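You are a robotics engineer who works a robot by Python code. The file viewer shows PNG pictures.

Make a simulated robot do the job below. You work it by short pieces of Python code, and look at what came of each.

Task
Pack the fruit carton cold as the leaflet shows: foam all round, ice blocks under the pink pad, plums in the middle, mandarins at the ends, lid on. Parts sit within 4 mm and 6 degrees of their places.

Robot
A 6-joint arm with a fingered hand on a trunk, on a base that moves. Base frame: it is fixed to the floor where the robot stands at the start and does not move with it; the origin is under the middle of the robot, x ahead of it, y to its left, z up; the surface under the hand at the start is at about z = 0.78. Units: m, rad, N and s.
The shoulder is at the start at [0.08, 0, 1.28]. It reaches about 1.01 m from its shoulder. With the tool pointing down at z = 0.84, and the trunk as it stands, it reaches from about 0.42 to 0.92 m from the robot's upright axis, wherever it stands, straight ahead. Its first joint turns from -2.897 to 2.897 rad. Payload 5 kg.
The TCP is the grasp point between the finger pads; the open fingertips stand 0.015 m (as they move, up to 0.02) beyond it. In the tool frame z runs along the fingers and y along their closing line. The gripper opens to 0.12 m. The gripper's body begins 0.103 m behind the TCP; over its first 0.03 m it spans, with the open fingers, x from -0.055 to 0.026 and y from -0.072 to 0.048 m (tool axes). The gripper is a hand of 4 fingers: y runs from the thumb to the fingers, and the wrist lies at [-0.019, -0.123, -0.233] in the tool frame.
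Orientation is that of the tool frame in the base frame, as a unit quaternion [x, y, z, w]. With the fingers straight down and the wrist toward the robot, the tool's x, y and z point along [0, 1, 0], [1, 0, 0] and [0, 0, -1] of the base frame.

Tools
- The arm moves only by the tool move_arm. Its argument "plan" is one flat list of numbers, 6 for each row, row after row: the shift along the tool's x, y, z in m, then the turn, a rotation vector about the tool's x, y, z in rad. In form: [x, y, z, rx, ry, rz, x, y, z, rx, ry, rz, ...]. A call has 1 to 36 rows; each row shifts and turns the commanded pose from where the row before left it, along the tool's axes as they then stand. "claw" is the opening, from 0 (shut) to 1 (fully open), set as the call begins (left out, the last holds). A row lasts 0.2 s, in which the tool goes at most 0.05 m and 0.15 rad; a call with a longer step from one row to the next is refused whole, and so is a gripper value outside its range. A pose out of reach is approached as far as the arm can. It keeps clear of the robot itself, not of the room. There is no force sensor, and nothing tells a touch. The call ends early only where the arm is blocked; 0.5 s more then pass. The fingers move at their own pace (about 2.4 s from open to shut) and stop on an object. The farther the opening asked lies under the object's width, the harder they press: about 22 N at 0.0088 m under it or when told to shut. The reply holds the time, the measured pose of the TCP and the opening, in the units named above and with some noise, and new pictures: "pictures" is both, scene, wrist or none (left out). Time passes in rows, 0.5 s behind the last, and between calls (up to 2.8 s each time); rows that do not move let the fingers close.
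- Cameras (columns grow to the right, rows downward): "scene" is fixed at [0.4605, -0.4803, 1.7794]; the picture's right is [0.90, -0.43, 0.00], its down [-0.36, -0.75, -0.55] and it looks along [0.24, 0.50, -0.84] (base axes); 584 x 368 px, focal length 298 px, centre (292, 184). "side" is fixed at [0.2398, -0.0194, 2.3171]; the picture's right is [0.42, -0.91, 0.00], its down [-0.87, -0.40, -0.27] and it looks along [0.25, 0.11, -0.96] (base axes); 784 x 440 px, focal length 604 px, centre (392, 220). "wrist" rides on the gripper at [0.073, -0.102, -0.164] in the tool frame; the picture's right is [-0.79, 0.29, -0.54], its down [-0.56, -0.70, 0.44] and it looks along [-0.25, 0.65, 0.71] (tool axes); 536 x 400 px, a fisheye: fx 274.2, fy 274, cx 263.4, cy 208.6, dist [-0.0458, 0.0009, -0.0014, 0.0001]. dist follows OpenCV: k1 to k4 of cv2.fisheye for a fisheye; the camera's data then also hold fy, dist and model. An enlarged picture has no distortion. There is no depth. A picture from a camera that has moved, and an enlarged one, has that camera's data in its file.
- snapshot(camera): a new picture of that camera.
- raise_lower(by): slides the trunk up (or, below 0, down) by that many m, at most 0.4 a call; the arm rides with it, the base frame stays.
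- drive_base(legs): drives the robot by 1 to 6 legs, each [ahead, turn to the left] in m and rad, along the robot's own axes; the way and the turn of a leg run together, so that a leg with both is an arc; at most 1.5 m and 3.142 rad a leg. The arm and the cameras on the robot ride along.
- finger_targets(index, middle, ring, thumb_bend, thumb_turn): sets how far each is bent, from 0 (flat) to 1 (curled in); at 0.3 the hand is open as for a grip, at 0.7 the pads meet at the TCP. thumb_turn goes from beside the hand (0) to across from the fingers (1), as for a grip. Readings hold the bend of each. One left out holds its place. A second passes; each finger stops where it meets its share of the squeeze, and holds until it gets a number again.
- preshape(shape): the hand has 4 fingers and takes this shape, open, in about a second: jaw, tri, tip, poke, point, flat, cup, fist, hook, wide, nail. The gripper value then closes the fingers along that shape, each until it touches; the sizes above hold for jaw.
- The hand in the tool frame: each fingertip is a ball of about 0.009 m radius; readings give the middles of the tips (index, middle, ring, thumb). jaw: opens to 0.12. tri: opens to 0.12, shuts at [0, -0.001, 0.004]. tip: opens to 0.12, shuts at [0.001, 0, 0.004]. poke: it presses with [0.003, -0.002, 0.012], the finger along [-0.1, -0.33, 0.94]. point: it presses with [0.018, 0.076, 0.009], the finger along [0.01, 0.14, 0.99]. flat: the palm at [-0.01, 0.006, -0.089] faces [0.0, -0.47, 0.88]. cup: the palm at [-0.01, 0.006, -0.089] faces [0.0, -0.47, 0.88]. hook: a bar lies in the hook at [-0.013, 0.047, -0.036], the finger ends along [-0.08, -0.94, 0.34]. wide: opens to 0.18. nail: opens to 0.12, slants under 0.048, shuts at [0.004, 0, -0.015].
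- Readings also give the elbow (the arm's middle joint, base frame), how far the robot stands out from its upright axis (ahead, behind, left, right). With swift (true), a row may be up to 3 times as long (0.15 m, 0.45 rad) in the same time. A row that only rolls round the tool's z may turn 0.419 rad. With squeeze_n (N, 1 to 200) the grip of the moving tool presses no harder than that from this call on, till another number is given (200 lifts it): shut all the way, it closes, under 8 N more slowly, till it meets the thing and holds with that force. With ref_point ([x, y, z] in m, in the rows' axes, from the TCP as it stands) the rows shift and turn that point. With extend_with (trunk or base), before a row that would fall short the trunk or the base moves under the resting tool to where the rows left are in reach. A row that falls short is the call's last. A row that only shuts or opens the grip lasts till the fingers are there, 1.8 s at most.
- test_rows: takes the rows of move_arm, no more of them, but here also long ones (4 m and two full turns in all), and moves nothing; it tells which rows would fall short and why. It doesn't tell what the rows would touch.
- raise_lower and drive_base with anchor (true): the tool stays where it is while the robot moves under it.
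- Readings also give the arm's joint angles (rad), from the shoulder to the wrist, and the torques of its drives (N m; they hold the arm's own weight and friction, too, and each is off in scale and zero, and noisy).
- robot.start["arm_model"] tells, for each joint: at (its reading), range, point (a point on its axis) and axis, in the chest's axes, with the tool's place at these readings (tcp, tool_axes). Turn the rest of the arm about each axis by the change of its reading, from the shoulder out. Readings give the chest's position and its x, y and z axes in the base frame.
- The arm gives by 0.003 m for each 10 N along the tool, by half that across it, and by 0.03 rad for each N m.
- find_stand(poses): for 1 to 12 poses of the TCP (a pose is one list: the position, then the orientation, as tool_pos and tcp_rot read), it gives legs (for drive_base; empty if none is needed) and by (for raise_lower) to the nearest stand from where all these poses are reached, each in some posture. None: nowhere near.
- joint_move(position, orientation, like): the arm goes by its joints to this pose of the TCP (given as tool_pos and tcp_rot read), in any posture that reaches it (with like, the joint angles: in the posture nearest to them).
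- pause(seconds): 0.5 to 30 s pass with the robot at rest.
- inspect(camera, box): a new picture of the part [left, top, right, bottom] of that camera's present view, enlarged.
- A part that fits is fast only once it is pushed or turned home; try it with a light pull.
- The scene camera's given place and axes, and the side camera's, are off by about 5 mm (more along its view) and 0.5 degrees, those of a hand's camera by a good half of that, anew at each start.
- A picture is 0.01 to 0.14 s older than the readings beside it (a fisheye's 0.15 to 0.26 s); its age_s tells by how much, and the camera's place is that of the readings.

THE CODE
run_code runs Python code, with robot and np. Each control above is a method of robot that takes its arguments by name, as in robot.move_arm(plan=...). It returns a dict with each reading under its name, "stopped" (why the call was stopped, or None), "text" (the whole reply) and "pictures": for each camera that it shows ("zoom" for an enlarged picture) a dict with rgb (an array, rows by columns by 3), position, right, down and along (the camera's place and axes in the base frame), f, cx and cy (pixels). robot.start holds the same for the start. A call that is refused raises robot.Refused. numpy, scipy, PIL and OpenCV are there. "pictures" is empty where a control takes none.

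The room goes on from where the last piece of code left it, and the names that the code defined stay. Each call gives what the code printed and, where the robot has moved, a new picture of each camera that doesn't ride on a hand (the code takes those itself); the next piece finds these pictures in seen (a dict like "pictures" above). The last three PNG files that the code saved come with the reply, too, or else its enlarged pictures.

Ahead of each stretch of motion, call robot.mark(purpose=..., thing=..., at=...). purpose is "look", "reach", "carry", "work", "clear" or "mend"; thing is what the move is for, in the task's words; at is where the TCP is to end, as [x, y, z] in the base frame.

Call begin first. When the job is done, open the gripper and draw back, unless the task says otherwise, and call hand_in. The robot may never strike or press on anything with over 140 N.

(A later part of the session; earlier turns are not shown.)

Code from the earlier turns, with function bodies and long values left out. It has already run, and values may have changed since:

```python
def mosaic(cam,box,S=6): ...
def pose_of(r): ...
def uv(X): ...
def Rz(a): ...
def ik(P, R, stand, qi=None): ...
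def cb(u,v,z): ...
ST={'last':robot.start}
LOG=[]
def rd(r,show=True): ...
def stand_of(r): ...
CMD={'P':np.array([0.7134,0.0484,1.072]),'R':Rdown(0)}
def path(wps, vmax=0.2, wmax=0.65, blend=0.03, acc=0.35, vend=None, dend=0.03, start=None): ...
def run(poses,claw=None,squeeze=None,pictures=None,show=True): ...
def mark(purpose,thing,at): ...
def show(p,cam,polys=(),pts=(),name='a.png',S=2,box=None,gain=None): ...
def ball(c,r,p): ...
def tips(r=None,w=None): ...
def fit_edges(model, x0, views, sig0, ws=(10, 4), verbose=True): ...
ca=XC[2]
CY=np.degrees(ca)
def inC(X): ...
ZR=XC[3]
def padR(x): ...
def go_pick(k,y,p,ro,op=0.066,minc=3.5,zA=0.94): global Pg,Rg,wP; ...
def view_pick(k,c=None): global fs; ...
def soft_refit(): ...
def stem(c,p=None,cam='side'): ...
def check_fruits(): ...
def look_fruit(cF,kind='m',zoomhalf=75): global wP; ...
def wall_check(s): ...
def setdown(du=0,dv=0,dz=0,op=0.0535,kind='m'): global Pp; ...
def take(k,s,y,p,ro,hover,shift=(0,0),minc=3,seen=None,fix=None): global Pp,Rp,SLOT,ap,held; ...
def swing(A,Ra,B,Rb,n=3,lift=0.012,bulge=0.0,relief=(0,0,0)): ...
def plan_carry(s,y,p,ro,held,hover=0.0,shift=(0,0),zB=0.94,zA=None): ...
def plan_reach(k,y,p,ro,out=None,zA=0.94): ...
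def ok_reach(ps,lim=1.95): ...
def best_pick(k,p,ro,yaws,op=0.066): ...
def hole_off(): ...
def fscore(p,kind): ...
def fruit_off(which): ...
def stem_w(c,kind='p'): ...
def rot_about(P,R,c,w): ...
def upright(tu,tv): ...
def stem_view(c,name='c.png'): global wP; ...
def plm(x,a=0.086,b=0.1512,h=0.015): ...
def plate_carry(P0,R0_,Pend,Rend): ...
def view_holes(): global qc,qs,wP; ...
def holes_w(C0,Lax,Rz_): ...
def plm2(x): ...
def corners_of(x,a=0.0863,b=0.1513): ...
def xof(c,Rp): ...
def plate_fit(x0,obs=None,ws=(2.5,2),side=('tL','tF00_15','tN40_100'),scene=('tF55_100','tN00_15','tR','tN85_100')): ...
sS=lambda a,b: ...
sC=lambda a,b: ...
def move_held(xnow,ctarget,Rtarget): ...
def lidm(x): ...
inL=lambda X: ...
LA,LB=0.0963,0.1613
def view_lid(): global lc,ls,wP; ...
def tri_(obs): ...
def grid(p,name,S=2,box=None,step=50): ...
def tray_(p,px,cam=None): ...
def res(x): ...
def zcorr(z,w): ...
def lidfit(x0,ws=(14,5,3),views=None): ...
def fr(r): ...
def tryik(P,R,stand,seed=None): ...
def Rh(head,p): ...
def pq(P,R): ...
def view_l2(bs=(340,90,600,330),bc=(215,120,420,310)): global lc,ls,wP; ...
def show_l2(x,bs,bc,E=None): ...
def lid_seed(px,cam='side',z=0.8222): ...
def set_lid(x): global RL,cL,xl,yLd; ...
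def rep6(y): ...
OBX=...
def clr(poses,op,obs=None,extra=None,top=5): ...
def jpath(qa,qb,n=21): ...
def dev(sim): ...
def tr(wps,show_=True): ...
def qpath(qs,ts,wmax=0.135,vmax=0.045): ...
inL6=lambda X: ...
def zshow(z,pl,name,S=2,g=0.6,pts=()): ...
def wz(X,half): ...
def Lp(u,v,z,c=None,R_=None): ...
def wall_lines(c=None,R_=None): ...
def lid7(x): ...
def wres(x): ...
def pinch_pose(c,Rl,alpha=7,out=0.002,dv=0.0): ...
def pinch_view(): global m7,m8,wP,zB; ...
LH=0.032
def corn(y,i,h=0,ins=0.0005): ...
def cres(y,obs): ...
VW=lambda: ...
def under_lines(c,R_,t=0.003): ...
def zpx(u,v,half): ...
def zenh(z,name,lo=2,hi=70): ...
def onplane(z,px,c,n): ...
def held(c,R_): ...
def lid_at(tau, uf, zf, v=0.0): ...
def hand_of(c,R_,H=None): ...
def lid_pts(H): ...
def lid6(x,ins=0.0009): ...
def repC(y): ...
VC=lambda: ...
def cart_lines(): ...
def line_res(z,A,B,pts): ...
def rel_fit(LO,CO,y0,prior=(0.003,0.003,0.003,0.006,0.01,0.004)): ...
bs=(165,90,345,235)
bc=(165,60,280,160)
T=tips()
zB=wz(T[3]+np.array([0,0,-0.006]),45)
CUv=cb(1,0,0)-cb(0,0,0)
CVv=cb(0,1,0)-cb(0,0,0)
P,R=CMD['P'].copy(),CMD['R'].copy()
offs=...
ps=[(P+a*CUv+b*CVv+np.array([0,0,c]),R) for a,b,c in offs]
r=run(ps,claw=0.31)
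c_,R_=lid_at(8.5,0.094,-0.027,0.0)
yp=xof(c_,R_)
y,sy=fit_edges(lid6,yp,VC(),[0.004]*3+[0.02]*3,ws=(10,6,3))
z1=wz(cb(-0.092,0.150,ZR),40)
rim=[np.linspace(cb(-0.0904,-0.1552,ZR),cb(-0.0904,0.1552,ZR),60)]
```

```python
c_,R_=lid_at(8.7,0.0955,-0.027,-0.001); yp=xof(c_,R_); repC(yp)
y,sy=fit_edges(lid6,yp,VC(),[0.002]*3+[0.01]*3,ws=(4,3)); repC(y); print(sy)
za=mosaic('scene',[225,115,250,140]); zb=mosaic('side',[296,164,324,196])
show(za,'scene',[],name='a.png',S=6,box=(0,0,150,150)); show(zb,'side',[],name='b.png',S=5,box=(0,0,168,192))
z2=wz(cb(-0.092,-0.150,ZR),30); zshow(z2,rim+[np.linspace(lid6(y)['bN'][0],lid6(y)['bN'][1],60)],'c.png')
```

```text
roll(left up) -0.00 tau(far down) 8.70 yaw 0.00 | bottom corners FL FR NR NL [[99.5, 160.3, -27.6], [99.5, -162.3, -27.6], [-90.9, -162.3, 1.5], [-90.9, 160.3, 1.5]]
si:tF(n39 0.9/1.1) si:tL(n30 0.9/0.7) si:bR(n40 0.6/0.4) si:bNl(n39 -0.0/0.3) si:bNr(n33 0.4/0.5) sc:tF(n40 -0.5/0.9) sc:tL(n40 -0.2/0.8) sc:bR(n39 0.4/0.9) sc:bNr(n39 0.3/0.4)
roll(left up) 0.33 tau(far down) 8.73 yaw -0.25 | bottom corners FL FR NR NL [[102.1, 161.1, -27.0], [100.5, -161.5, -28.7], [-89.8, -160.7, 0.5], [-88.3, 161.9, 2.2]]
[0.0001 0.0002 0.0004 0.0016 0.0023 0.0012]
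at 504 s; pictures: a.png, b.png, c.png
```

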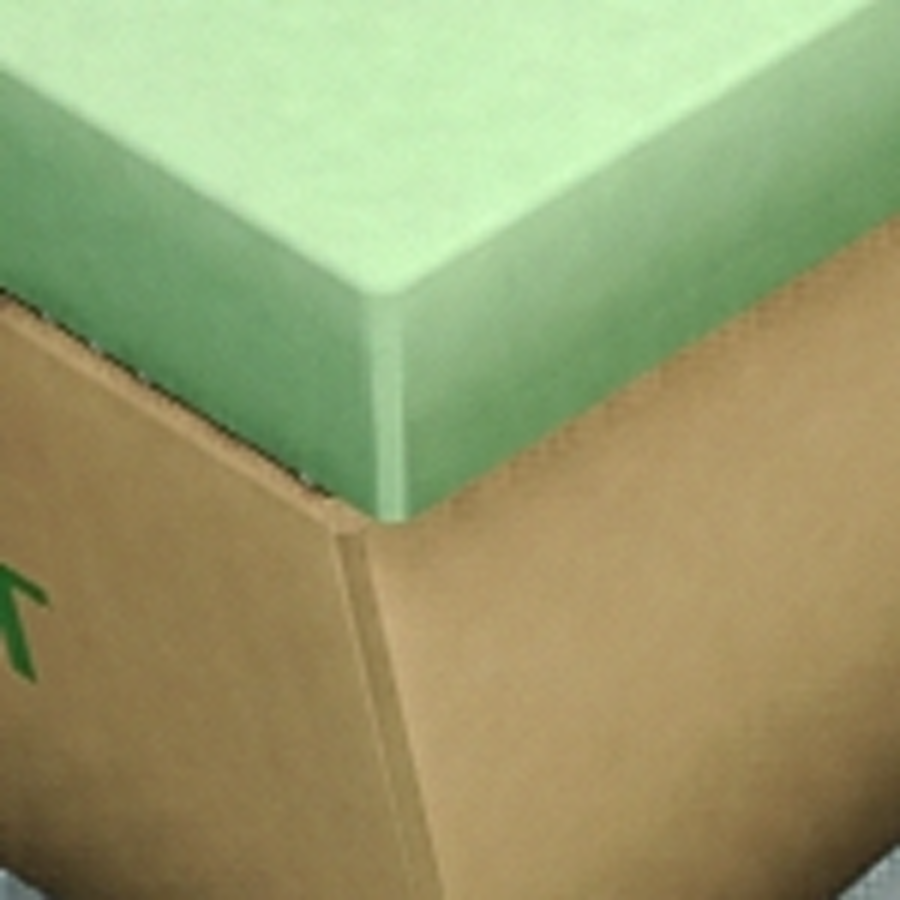

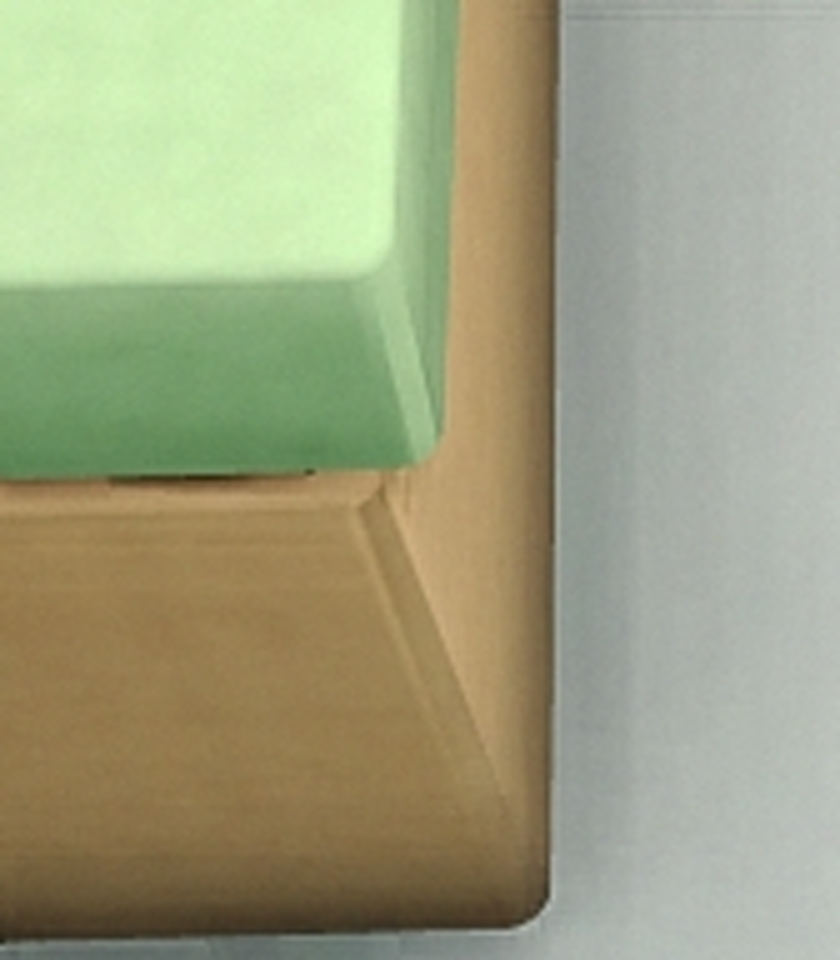

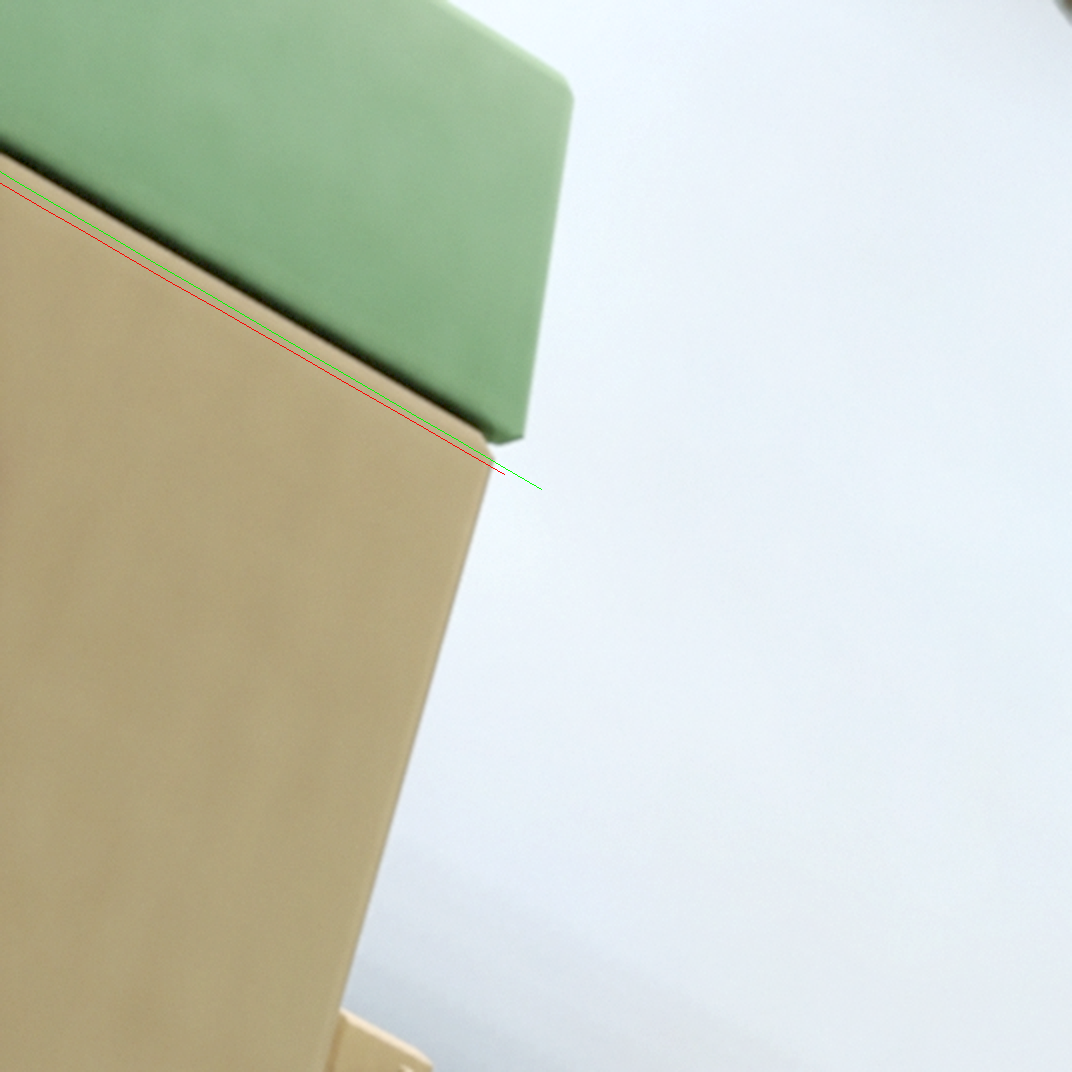

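```python
for L_ in LOG[-32:]:
    if 'tool_pos' in L_:
        P_,R_=pose_of(L_); print(round(L_['clock'],1),L_.get('shape'),np.round(uv(P_),3),'z',round(P_[2],4),'pitch %.0f'%np.degrees(np.arcsin(-R_[2,2])),'w',L_['gripper_width'],np.round(L_['joint angles'],2),np.round(L_['joint torques'],1))
print(robot.start['arm_model'])
```

```text
450.1 fingers [ 0.857 -0.324  0.816] z 0.8162 pitch 89 w 0.1902 [-0.01  0.53  0.    1.04  0.41 -1.08 -0.74] [ 0.9 16.1 -1.6  7.9  0.5  0.5 -0. ]
450.6 fingers [ 0.857 -0.324  0.816] z 0.8162 pitch 89 w 0.1908 [-0.01  0.53  0.    1.04  0.41 -1.08 -0.74] [ 1.  15.8 -1.3  8.1  0.6  0.7 -0.2]
451.1 fingers [ 0.857 -0.324  0.817] z 0.8166 pitch 89 w 0.1909 [-0.    0.53  0.    1.04  0.41 -1.08 -0.74] [ 0.6 16.6 -1.2  8.1  0.2  0.6 -0.1]
451.7 fingers [ 0.857 -0.324  0.816] z 0.8165 pitch 89 w 0.191 [-0.01  0.53  0.    1.04  0.41 -1.08 -0.74] [ 0.8 16.8 -1.8  7.6  0.5  0.6 -0.2]
452.2 fingers [ 0.857 -0.324  0.816] z 0.8165 pitch 89 w 0.191 [-0.01  0.53  0.    1.04  0.41 -1.08 -0.74] [ 1.2 16.4 -1.3  7.4  0.5  0.5 -0.1]
453.4 fingers [ 0.854 -0.324  0.818] z 0.8177 pitch 89 w 0.185 [-0.01  0.53  0.    1.04  0.4  -1.09 -0.73] [-0.1 17.5 -1.4  8.2  0.8  1.5 -0.2]
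454.5 fingers [ 0.854 -0.324  0.818] z 0.8175 pitch 89 w 0.1835 [-0.01  0.52  0.    1.06  0.4  -1.07 -0.73] [ 0.9 15.7 -1.6  6.6  0.4  1.3 -0.2]
456.0 fingers [ 0.856 -0.324  0.83 ] z 0.8299 pitch 89 w 0.1777 [-0.    0.52  0.    1.09  0.4  -1.11 -0.73] [ 1.  16.5 -1.3  8.6  1.2  0.7  0. ]
457.3 fingers [ 0.856 -0.325  0.828] z 0.8279 pitch 90 w 0.1864 [ 0.    0.52  0.    1.09  0.42 -1.1  -0.74] [ 0.5 18.5 -1.6  9.4  1.4  0.6  0.2]
457.8 fingers [ 0.856 -0.325  0.828] z 0.8278 pitch 90 w 0.1862 [ 0.    0.52  0.    1.09  0.42 -1.1  -0.74] [ 0.1 18.5 -1.5  9.2  1.4  0.6  0.1]
458.3 fingers [ 0.856 -0.325  0.828] z 0.8278 pitch 90 w 0.1879 [ 0.    0.52  0.    1.09  0.42 -1.1  -0.74] [ 0.5 18.4 -1.6  9.3  1.4  0.7  0.1]
458.8 fingers [ 0.856 -0.325  0.828] z 0.8278 pitch 90 w 0.1879 [ 0.    0.52  0.    1.09  0.42 -1.1  -0.74] [ 0.3 18.3 -1.3  9.2  1.4  0.7  0.1]
460.2 fingers [ 0.854 -0.326  0.816] z 0.8156 pitch 89 w 0.187 [-0.    0.52  0.    1.04  0.42 -1.07 -0.76] [ 0.4 17.9 -1.3  8.6  1.5  0.7  0.1]
461.5 fingers [ 0.856 -0.327  0.817] z 0.8171 pitch 90 w 0.1894 [ 0.    0.53  0.    1.04  0.43 -1.07 -0.77] [ 1.1 14.8 -1.6  7.2  0.4  0.1  0.2]
463.4 fingers [ 0.856 -0.246  0.818] z 0.8185 pitch 89 w 0.1908 [-0.13  0.43  0.    1.2   0.34 -1.09 -0.58] [ 0.6 12.5 -1.5  7.4  0.1 -0.  -0.2]
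464.7 fingers [ 0.855 -0.244  0.82 ] z 0.8199 pitch 88 w 0.1881 [-0.14  0.44  0.    1.2   0.32 -1.11 -0.57] [ 1.2 13.2 -1.5  6.7  0.1  0.7 -0.2]
469.8 fingers [ 0.824 -0.103  0.819] z 0.8191 pitch 88 w 0.1857 [-0.55  0.28  0.    1.45 -0.32 -1.22  0.58] [-1.3  9.7 -1.4  5.2  1.1  0.4  0.4]
470.9 fingers [ 0.819 -0.074  0.818] z 0.8183 pitch 88 w 0.1861 [-0.61  0.26  0.    1.46 -0.37 -1.23  0.65] [-1.   8.7 -1.3  5.5  1.   0.   0.2]
472.8 wide [ 0.875 -0.133  0.871] z 0.8707 pitch 80 w 0.1223 [-0.36  0.52  0.    1.26  0.14 -1.33 -0.3 ] [ 1.  17.8 -1.5  9.4  0.7  0.7  0.1]
477.9 wide [ 0.569 -0.077  0.829] z 0.8286 pitch 80 w 0.1223 [-0.44 -0.27  0.    2.13  0.09 -1.4  -0.2 ] [ 0.6  3.8 -1.1  8.8  0.7  0.6  0.1]
479.8 wide [ 0.564 -0.079  0.914] z 0.9138 pitch 80 w 0.1223 [-0.43 -0.21  0.    2.34  0.1  -1.67 -0.18] [ 0.8  4.2 -1.5  8.8  0.6  0.7  0.1]
480.7 tri [ 0.564 -0.079  0.914] z 0.9136 pitch 80 w 0.1202 [-0.44 -0.21  0.    2.34  0.1  -1.67 -0.18] [ 0.5  4.1 -1.6  8.6  0.5  0.7  0.2]
482.9 tri [0.319 0.051 0.913] z 0.9133 pitch 80 w 0.1201 [-0.44 -0.21  0.    2.34  0.1  -1.67 -0.18] [ 0.5  4.1 -1.5  8.4  0.6  0.7  0.1]
487.4 tri [ 0.389 -0.14   0.926] z 0.9263 pitch 0 w 0.0623 [ 0.45  0.02  0.    1.   -0.86  1.66  0.87] [ 0.3  7.  -1.7  6.8  1.9  0.6  0.2]
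489.5 tri [ 0.388 -0.139  0.788] z 0.7884 pitch 0 w 0.0623 [ 0.45  0.02  0.    1.   -0.86  1.66  0.87] [ 0.1  7.5 -1.2  6.6  2.   0.6  0.1]
491.2 tri [ 0.436 -0.128  0.798] z 0.7977 pitch 1 w 0.0505 [ 0.32  0.06  0.    1.   -0.8   1.54  0.82] [ 0.7  7.4 -1.5  7.4  2.   0.6  0.2]
492.9 tri [ 0.438 -0.126  0.798] z 0.7977 pitch 0 w 0.0288 [ 0.31  0.06  0.    1.   -0.79  1.54  0.82] [ 0.7  8.3 -1.6  6.6  1.6  0.6  0.1]
494.5 tri [ 0.436 -0.126  0.837] z 0.8371 pitch 1 w 0.0284 [ 0.32 -0.02  0.    1.22 -0.81  1.44  0.93] [ 0.   7.1 -1.4  8.3  2.4  0.6  0.2]
499.1 tri [0.662 0.357 0.952] z 0.9524 pitch 11 w 0.0291 [-1.01  0.33  0.    1.26  0.61  0.53 -0.7 ] [ 1.1 15.8 -1.5 10.3 -0.8  1.   0.2]
500.7 tri [0.663 0.353 0.937] z 0.9374 pitch 14 w 0.0291 [-1.    0.31  0.    1.28  0.66  0.48 -0.74] [ 0.7 15.5 -1.4 10.5 -0.7  1.   0.2]
502.1 tri [0.666 0.355 0.933] z 0.9326 pitch 18 w 0.0291 [-1.    0.31  0.    1.31  0.81  0.42 -0.88] [ 0.2 16.2 -1.7 10.4 -0.9  1.   0.2]
503.8 tri [0.637 0.35  0.932] z 0.9323 pitch 17 w 0.0377 [-1.03  0.24  0.    1.41  0.89  0.42 -0.97] [ 0.5 14.6 -1.7 10.  -0.8  0.8  0.2]
{'at': [-0.0576, 0.79622, 0.0, 1.86, -0.03822, -2.0101, 0.02967], 'range': [[-2.86234, 2.86234], [-1.15192, 2.16421], [0.0, 0.0], [0.03491, 2.56563], [-2.86234, 2.86234], [-2.00713, 2.00713], [-3.00197, 3.00197]], 'point': [[0.0799, 0.0, 0.1051], [0.0799, 0.0, 0.0001], [0.167, 0.005, -0.0853], [0.3974, 0.0183, -0.257], [0.4822, 0.0232, -0.1788], [0.5899, 0.0294, 0.0256], [0.6321, 0.0294, -0.0303]], 'axis': [[0.0001, 0.0, -1.0], [0.0576, -0.9983, 0.0], [0.0, 0.0, 0.0], [0.0576, -0.9983, 0.0], [0.4657, 0.0269, 0.8845], [0.0238, -0.9996, 0.0178], [0.6026, 0.0001, -0.798]], 'slides': [False, False, False, False, False, False, False], 'tcp': [0.713, 0.0489, -0.2073], 'tool_axes': [[-0.0001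, 1.0, 0.0001], [1.0, 0.0001, 0.001], [0.001, 0.0001, -1.0]]}
at 504 s; pictures: none, as the robot has not moved
```

```python
RL=padR(y); cL=np.array(y[:3]); OBX['lid']=(cL-RL[:,2]*LH/2,RL,np.array([LA,LB,LH/2]))
FT=np.array([-0.003,0.069,0.0045])
def lidz(u,v=0):
    X=cb(u,v,0); n=RL[:,2]; return cL[2]-(n[0]*(X[0]-cL[0])+n[1]*(X[1]-cL[1]))/n[2]
def fpose(u,z,p,h,v=0.0):
    R_=Rh(h,p); return cb(u,v,z)-R_@FT,R_
st=stand_of(ST['last'])
for h in (CY,CY-8):
  for p in (40,45,50):
    q=np.array(ST['last']['joint angles']); out=[]
    ps=path([fpose(-0.052,lidz(-0.052)+0.009+0.008,p,h)],vmax=0.1,wmax=0.45)
    mn=9
    for P_,R_ in ps: q,e,el,wr=ik(P_,R_,st,q); mn=min(mn,q[5])
    q1=q.copy()
    for P_,R_ in path([fpose(-0.003,ZR+0.0035+0.009-0.015,50,h)],start=ps[-1]): q,e,el,wr=ik(P_,R_,st,q)
    print(round(h),p,'min j6 %.2f'%mn,np.round(q1,2),np.round(q,2),e,tr(ps)[:200])
print(lidz(-0.052)-ZR, lidz(0)-ZR)
```

```text
27 40 min j6 0.35 [-1.02  0.29  0.    1.5   2.21  0.44 -2.24] [-0.99  0.43  0.    1.31  2.46  0.5  -2.45] 1.125086169631552e-06 every row is in reach
27 45 min j6 0.35 [-1.02  0.3   0.    1.56  2.44  0.55 -2.46] [-0.99  0.43  0.    1.31  2.46  0.5  -2.45] 9.148912147824512e-07 every row is in reach
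27 50 min j6 0.35 [-1.02  0.33  0.    1.6   2.58  0.68 -2.61] [-0.99  0.43  0.    1.31  2.46  0.5  -2.45] 3.1213868289032954e-06 every row is in reach
19 40 min j6 0.41 [-1.1   0.33  0.    1.44  1.95  0.62 -2.  ] [-1.06  0.47  0.    1.24  2.17  0.64 -2.15] 1.1611056356786163e-06 every row is in reach
19 45 min j6 0.41 [-1.1   0.35  0.    1.5   2.16  0.7  -2.2 ] [-1.06  0.47  0.    1.24  2.17  0.64 -2.15] 1.0077842262338896e-06 every row is in reach
19 50 min j6 0.40 [-1.09  0.37  0.    1.54  2.32  0.79 -2.35] [-1.06  0.47  0.    1.24  2.17  0.64 -2.15] 2.44213984891819e-06 every row is in reach
0.02803183978217083 0.020049592694001528
at 504 s; pictures: scene, side
```

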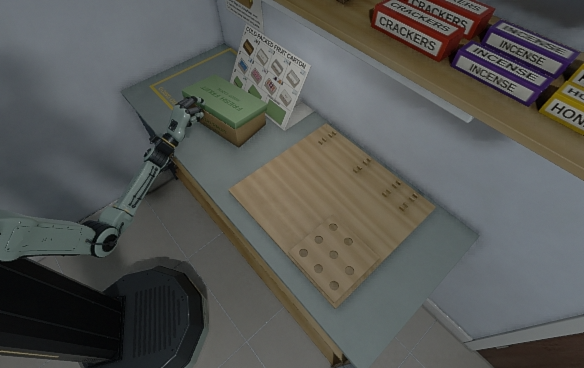

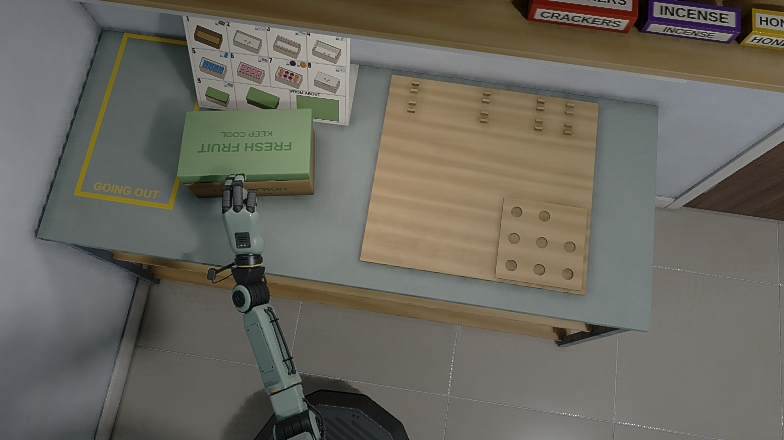

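```python
HD=CY-5; u0=-0.052
wh=fpose(u0,lidz(u0)+0.0091+0.007,42,HD)
ps=path([wh],vmax=0.09,wmax=0.35,acc=0.2); print(len(ps),tr(ps))
jawx={'rPIP':(-0.036,0.07,-0.045,11),'rDIP':(-0.036,0.071,-0.018,10),'rtip':(-0.036,0.07,0,9)}
clr(ps,0.12,obs=['carton','table','lid'],extra=jawx,top=8)
mark('reach','lid',wh[0])
r=rd(robot.preshape(shape='jaw'))
r=run(ps,claw=1.0)
print(r['joint angles'],r['joint torques'],r['fingertips'])
T=tips(); print([np.round(inC(t),1) for t in T],[round(1000*(t[2]-0.0091-lidz(inC(t)[0]/1000,inC(t)[1]/1000)),1) for t in T[:3]])
view_l2(bs,bc); show_l2(None,bs,bc,lid6(y))
```

```text
9 every row is in reach
[(('mtip', 'lid'), (6.6, 8)), (('itip', 'lid'), (6.7, 8)), (('mnail', 'lid'), (7.6, 8)), (('rtip', 'lid'), (10.0, 8)), (('iDIP', 'lid'), (13.7, 8)), (('inail', 'lid'), (13.8, 8)), (('mDIP', 'lid'), (16.9, 8)), (('rDIP', 'lid'), (19.7, 8))]
t=504.7 stopped None pos [0.5168 0.512  0.9325] yaw 29.50 z [ 0.8455  0.4399 -0.3027] w 0.1175
t=507.4 stopped None pos [0.5276 0.5219 0.8847] yaw 21.74 z [ 0.6874  0.2788 -0.6707] w 0.1158
   off cmd mm [-0.5 -0.3 -2.2] deg [0.11 0.17 0.05]
[-1.07, 0.321, 0.0, 1.484, 2.124, 0.583, -2.159] [0.69, 15.94, -1.33, 10.01, -1.11, -1.01, 0.14] [[0.0082, 0.0681, 0.0036], [-0.0141, 0.069, 0.0047], [-0.0358, 0.0688, -0.0006], [-0.0002, -0.0692, 0.0016]]
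[array([-52.8,  11.2, 932.8]), array([-53.3, -11.2, 932.7]), array([-59.2, -32.5, 936. ]), array([-146.7,   11.2,  832.3])] [np.float64(4.4), np.float64(4.4), np.float64(6.9)]
at 507 s; pictures: scene, side, a.png, b.png, c.png
```

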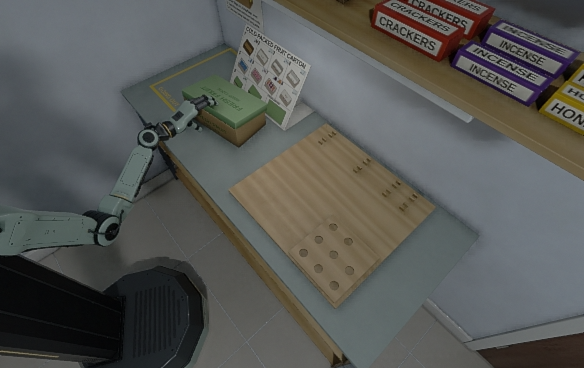

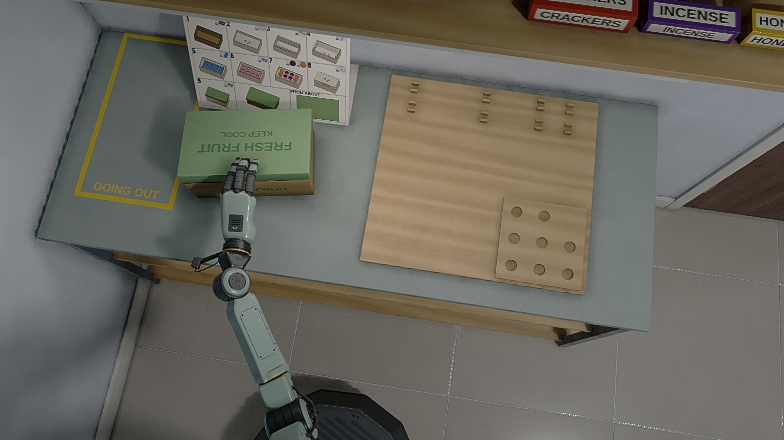

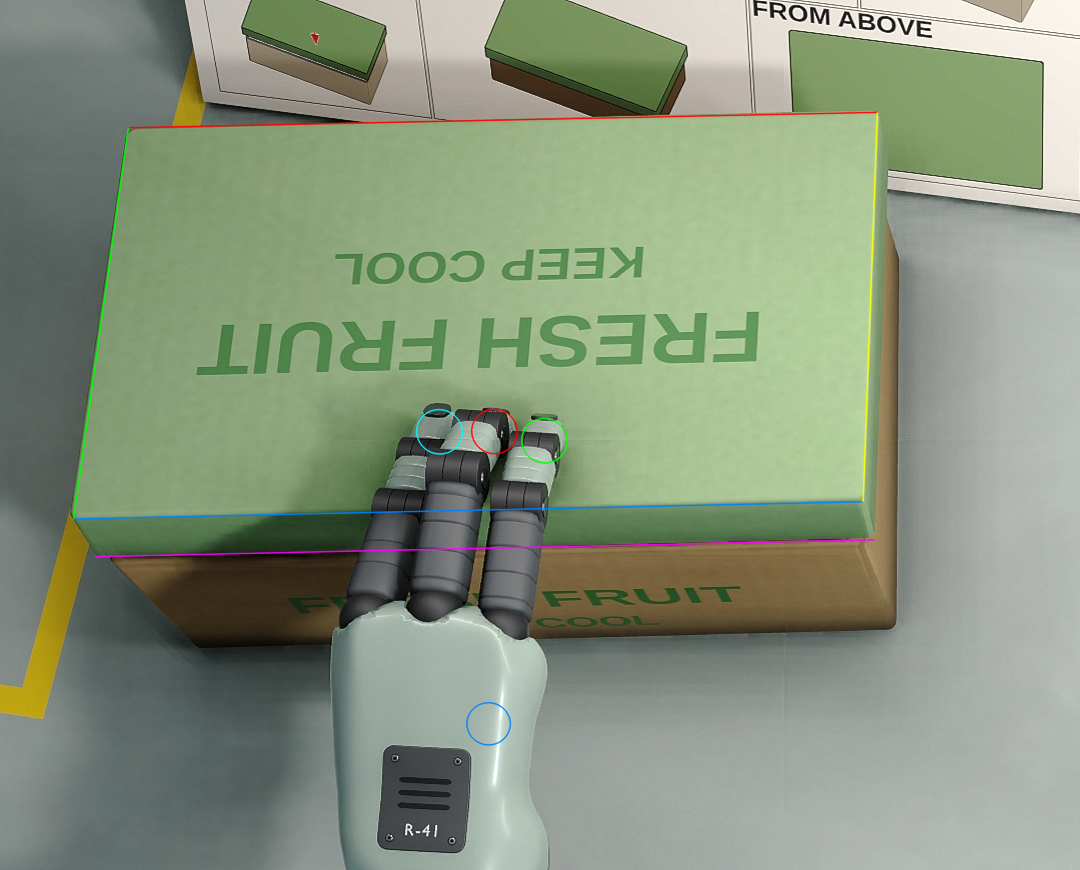

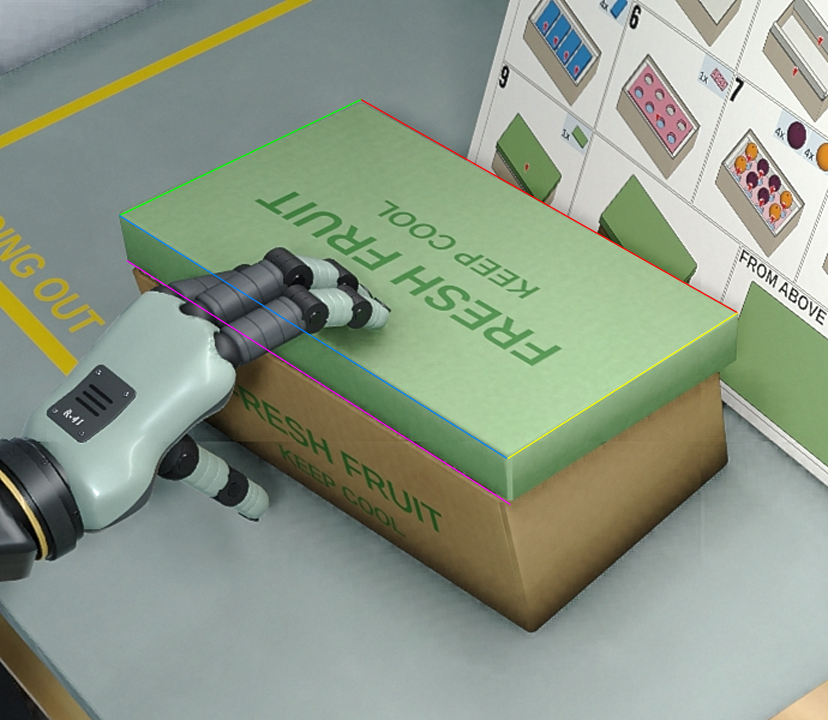

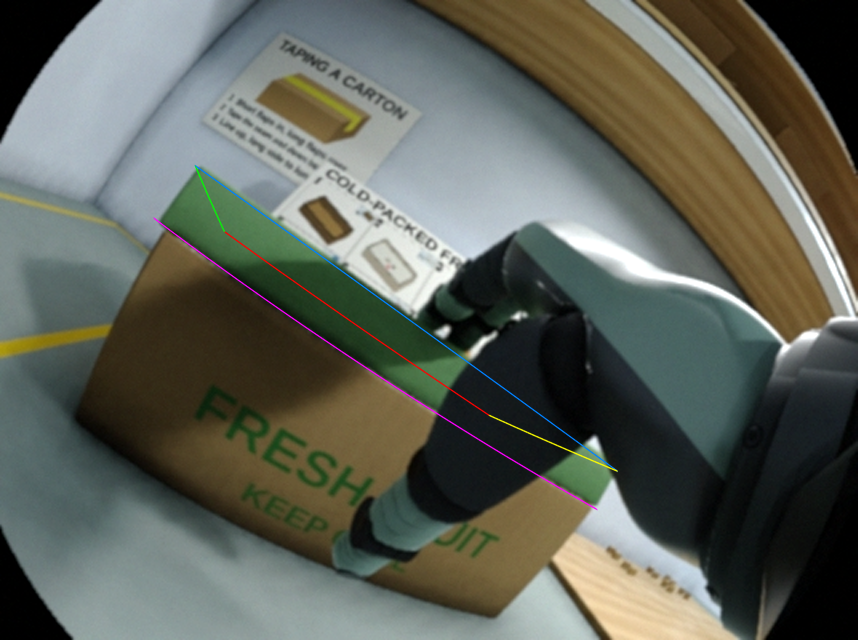

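```python
P,R=CMD['P'].copy(),CMD['R'].copy()
offs=[(0,-3),(0,-6),(-1.5,-7.5),(-5,-8.2),(-9,-8.8),(-13,-9.3),(-16,-9.6)]
ps=[(P+a/1000*CUv+np.array([0,0,c/1000]),R) for a,c in offs]
mark('work','lid',ps[-1][0])
r=run(ps)
print(r['joint angles'],r['joint torques'],r['fingertips'])
T=tips(); print([np.round(inC(t),1) for t in T])
view_l2(bs,bc); show_l2(None,bs,bc,lid6(y))
```

```text
t=509.2 stopped None pos [0.5142 0.5153 0.8765] yaw 21.67 z [ 0.6897  0.2788 -0.6683] w 0.114
   off cmd mm [ 0.4  0.4 -0.8] deg [ 0.18  0.   -0.02]
[-1.082, 0.281, 0.0, 1.515, 2.103, 0.588, -2.136] [0.56, 15.2, -1.3, 9.88, -1.15, -0.9, 0.14] [[0.008, 0.0688, 0.0039], [-0.0141, 0.069, 0.0047], [-0.0364, 0.0697, 0.0], [-0.0002, -0.0692, 0.0016]]
[array([-67.2,  11. , 925.1]), array([-68.4, -11.1, 924.6]), array([-73.4, -33. , 928.2]), array([-161.5,   11.4,  824. ])]
at 511 s; pictures: scene, side, a.png, b.png, c.png
```

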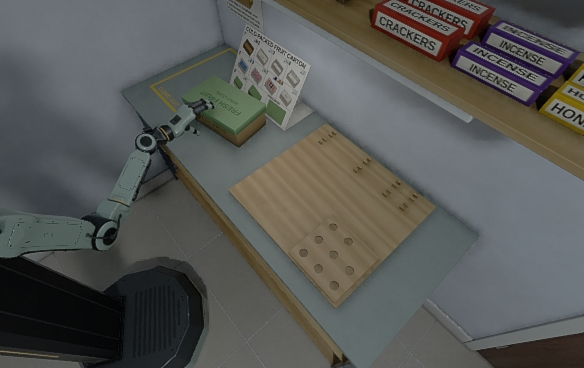

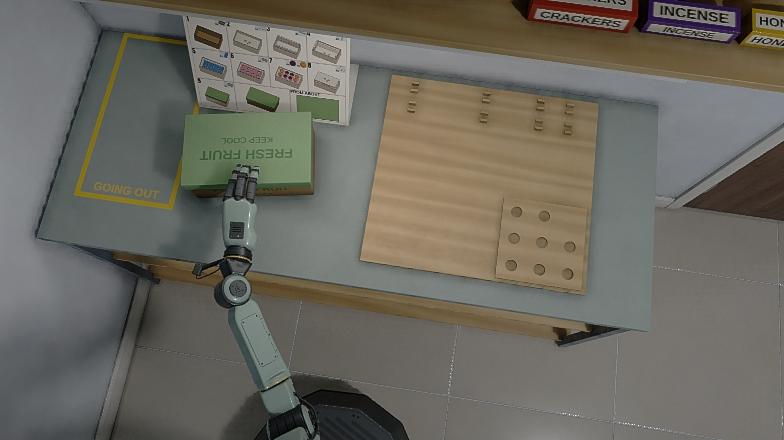

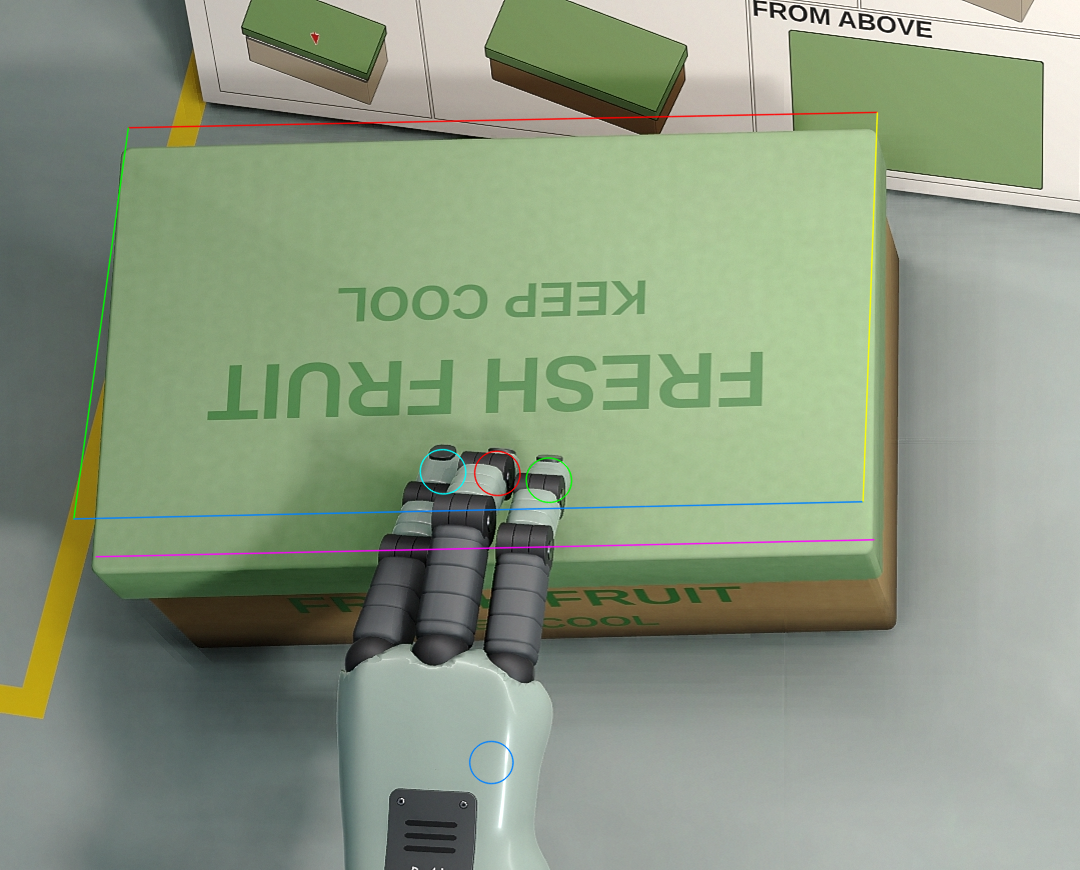

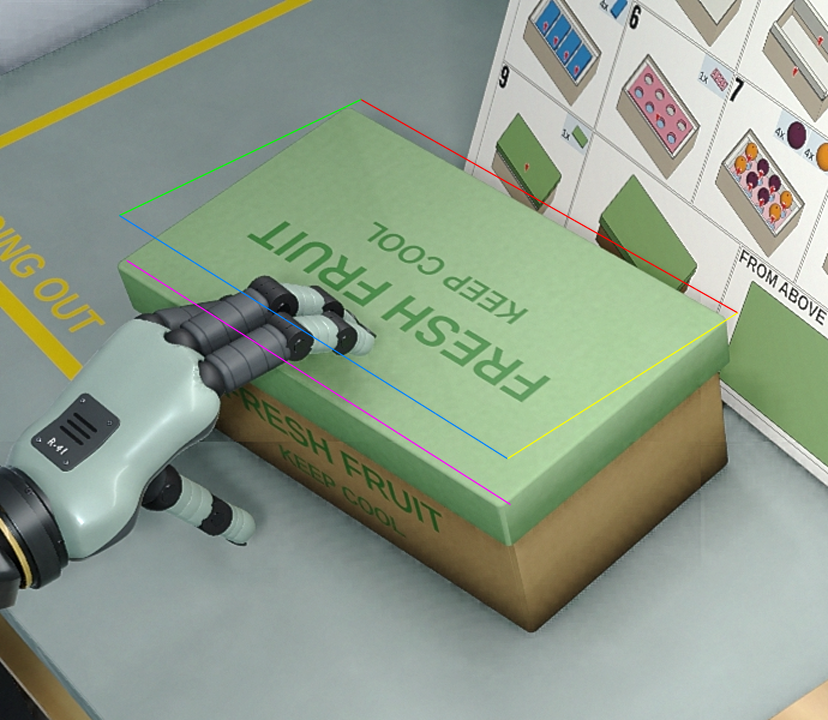

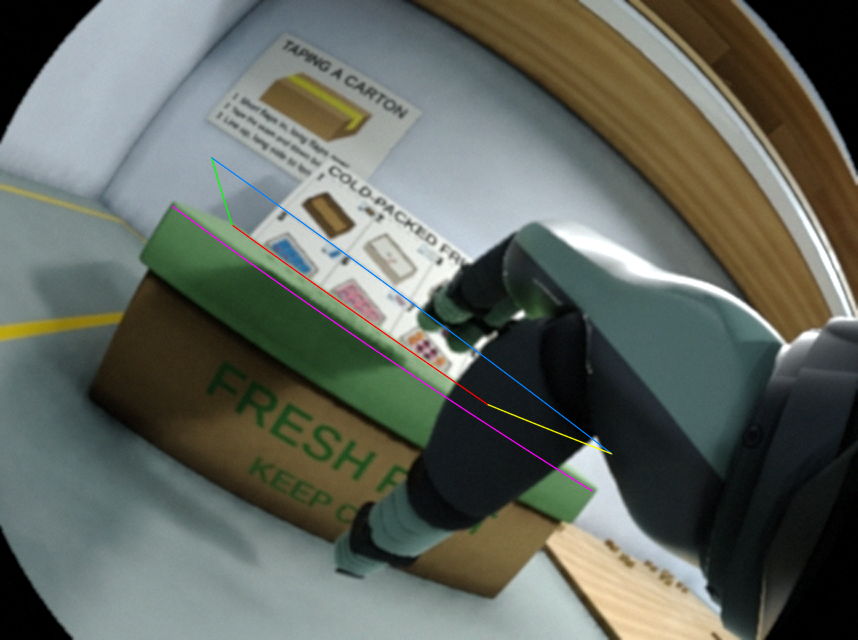

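```python
yp=xof(cb(0.001,0,ZR+0.005),Rz(ca)); repC(yp)
y,sy=fit_edges(lid6,yp,VC(),[0.003]*3+[0.02]*3,ws=(6,3)); repC(y); print(sy, 'centre',inC(np.array(y[:3])))
y_seat1=np.array(y)
show_l2(None,bs,bc,lid6(y))
```

```text
roll(left up) 0.00 tau(far down) 0.00 yaw 0.00 | bottom corners FL FR NR NL [[97.3, 161.3, -27.0], [97.3, -161.3, -27.0], [-95.3, -161.3, -27.0], [-95.3, 161.3, -27.0]]
si:tF(n35 1.3/0.7) si:tL(n40 1.3/0.9) si:bR(n40 0.7/0.4) si:bNl(n37 0.7/0.2) si:bNr(n40 0.3/0.3) sc:tF(n38 -0.1/0.7) sc:tL(n35 -0.6/0.8) sc:bR(n39 0.6/0.8) sc:bNr(n39 0.2/0.1)
roll(left up) 0.36 tau(far down) -0.89 yaw -0.04 | bottom corners FL FR NR NL [[96.3, 162.0, -24.9], [96.1, -160.6, -26.9], [-96.5, -160.4, -29.9], [-96.3, 162.2, -27.9]]
[0.0001 0.0002 0.0004 0.0021 0.0032 0.0011] centre [ -0.6128   0.5889 895.639 ]
at 511 s; pictures: a.png, b.png, c.png
```

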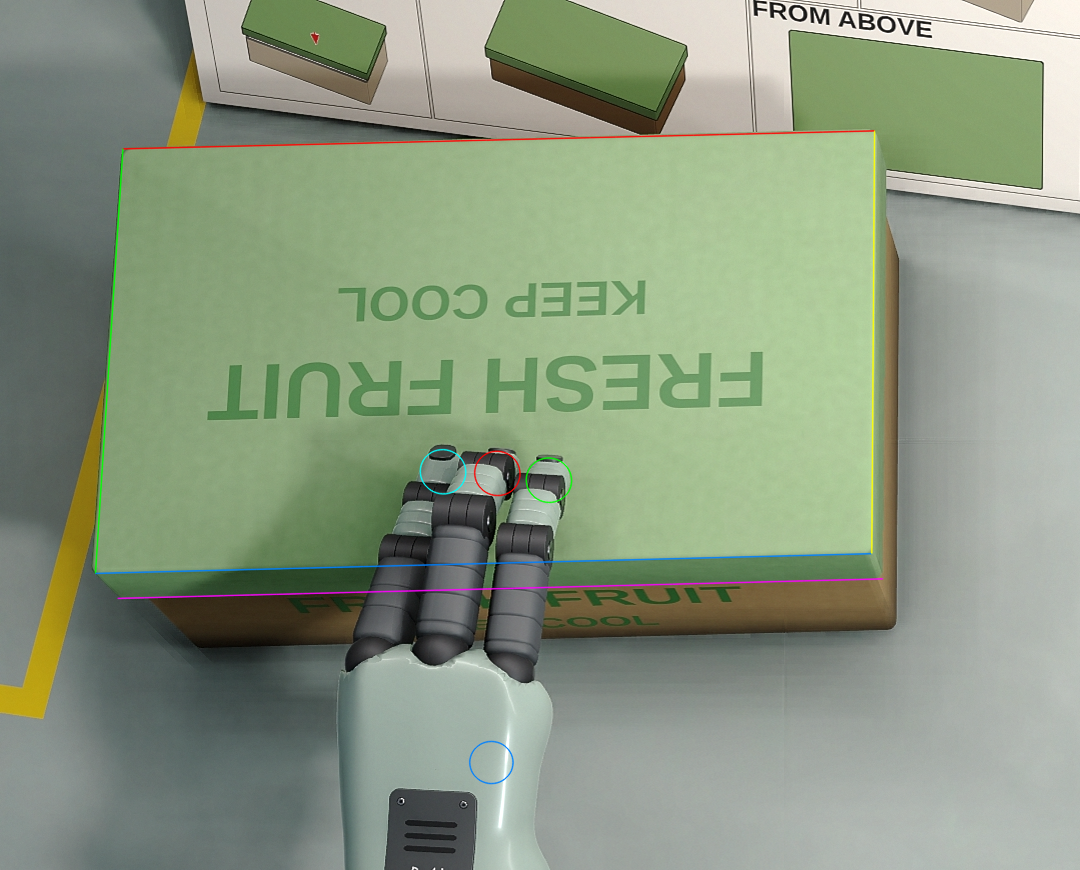

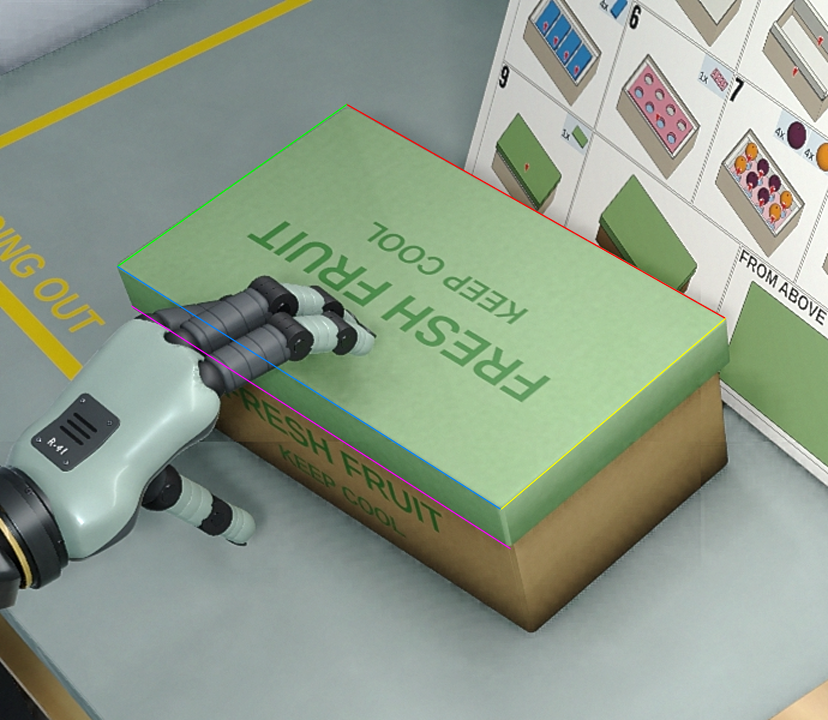

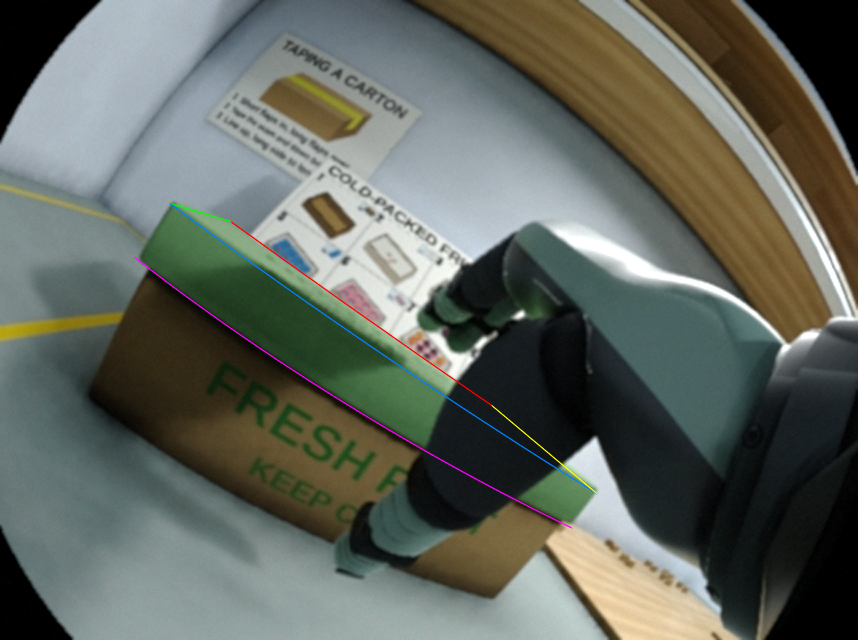

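```python
RL=padR(y); cL=np.array(y[:3]); OBX['lid']=(cL-RL[:,2]*LH/2,RL,np.array([LA,LB,LH/2]))
zt=lidz(0)+0.009
PP=54
wa=fpose(-0.004,zt+0.016,PP,HD,0.004); wb=fpose(0.0,zt+0.002,PP,HD,0.004); wc=fpose(0.0,zt-0.016,PP,HD,0.004)
ps=path([wa,wb,wc],vmax=0.08,wmax=0.35,blend=0.008,acc=0.2,vend=0.02,dend=0.02); print(len(ps),tr(ps))
clr(ps,0.12,obs=['carton','table'],extra=jawx,top=5)
clr(path([wa,wb],vmax=0.08,wmax=0.35,blend=0.008,acc=0.2),0.12,obs=['lid'],extra=jawx,top=14)
q=np.array(ST['last']['joint angles'])
for P_,R_ in ps: q,e,el,wr=ik(P_,R_,st,q)
print(q,e,el,wr)
```

```text
11 every row is in reach
[(('mnail', 'carton'), (-14.4, 10)), (('itip', 'carton'), (-11.8, 10)), (('mtip', 'carton'), (-11.8, 10)), (('inail', 'carton'), (-8.0, 10)), (('rtip', 'carton'), (-7.1, 10))]
[(('mnail', 'lid'), (-1.1, 6)), (('itip', 'lid'), (1.5, 6)), (('mtip', 'lid'), (1.6, 6)), (('inail', 'lid'), (5.1, 6)), (('rtip', 'lid'), (6.5, 6)), (('iDIP', 'lid'), (13.0, 6)), (('mDIP', 'lid'), (14.1, 6)), (('tIP', 'lid'), (17.9, 5)), (('rDIP', 'lid'), (20.8, 6)), (('ttip', 'lid'), (22.7, 4)), (('tMCP', 'lid'), (24.1, 6)), (('thenar', 'lid'), (30.4, 6)), (('iPIP', 'lid'), (32.7, 6)), (('tnail', 'lid'), (35.5, 4))]
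[-1.0318  0.4771  0.      1.2873  2.3967  0.6629 -2.3723] 5.075305328057106e-07 [0.123  0.1874 0.9405] [0.3523 0.4397 0.968 ]
at 514 s; pictures: scene, side
```

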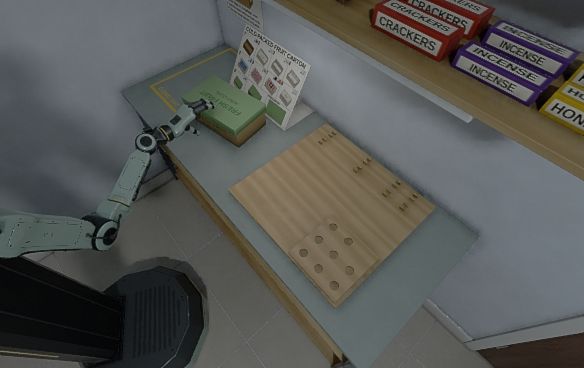

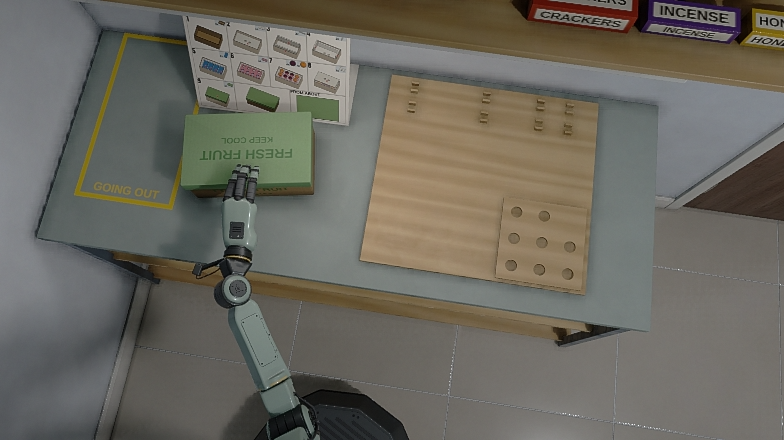

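```python
tq0=np.array(ST['last']['joint torques'])
mark('work','lid',wc[0])
r=run(ps)
print(r['joint angles'],r['joint torques'],r['fingertips'], 'dq',np.array(r['joint torques'])-tq0)
T=tips(); print([np.round(inC(t),1) for t in T])
view_l2(bs,bc)
y,sy=fit_edges(lid6,np.array(y),VC(),[0.003]*3+[0.02]*3,ws=(5,3)); repC(y); print('centre',inC(np.array(y[:3])))
show_l2(None,bs,bc,lid6(y_seat1))
```

```text
t=516.5 stopped None pos [0.5639 0.5466 0.8621] yaw 21.57 z [ 0.5682  0.2269 -0.791 ] w 0.1154
   off cmd mm [-0.5  0.7 10.4] deg [ 0.73 -1.56 -0.23]
[-1.033, 0.478, 0.0, 1.293, 2.37, 0.648, -2.351] [0.59, 9.42, -1.33, 2.92, 1.07, 0.75, -0.03] [[0.0084, 0.071, 0.003], [-0.014, 0.0718, 0.0036], [-0.0364, 0.0697, 0.0], [-0.0002, -0.0692, 0.0016]] dq [ 0.03 -5.78 -0.03 -6.96  2.22  1.65 -0.17]
[array([  0.4,  15.9, 903.2]), array([ -0.6,  -6.5, 903.2]), array([ -6.5, -28.4, 904.7]), array([-111.6,   17.7,  818.5])]
si:tF(n36 1.2/0.7) si:tL(n40 1.3/1.0) si:bR(n40 0.7/0.4) si:bNl(n33 0.6/0.2) si:bNr(n40 0.3/0.3) sc:tF(n38 -0.1/0.7) sc:tL(n29 -0.6/0.7) sc:bR(n40 0.6/0.9) sc:bNr(n39 0.1/0.1)
roll(left up) 0.36 tau(far down) -0.93 yaw -0.04 | bottom corners FL FR NR NL [[97.3, 162.4, -25.6], [97.1, -160.2, -27.6], [-95.4, -160.1, -30.8], [-95.2, 162.5, -28.7]]
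centre [  0.4228   0.9621 894.8622]
at 516 s; pictures: scene, side, a.png, b.png, c.png
```

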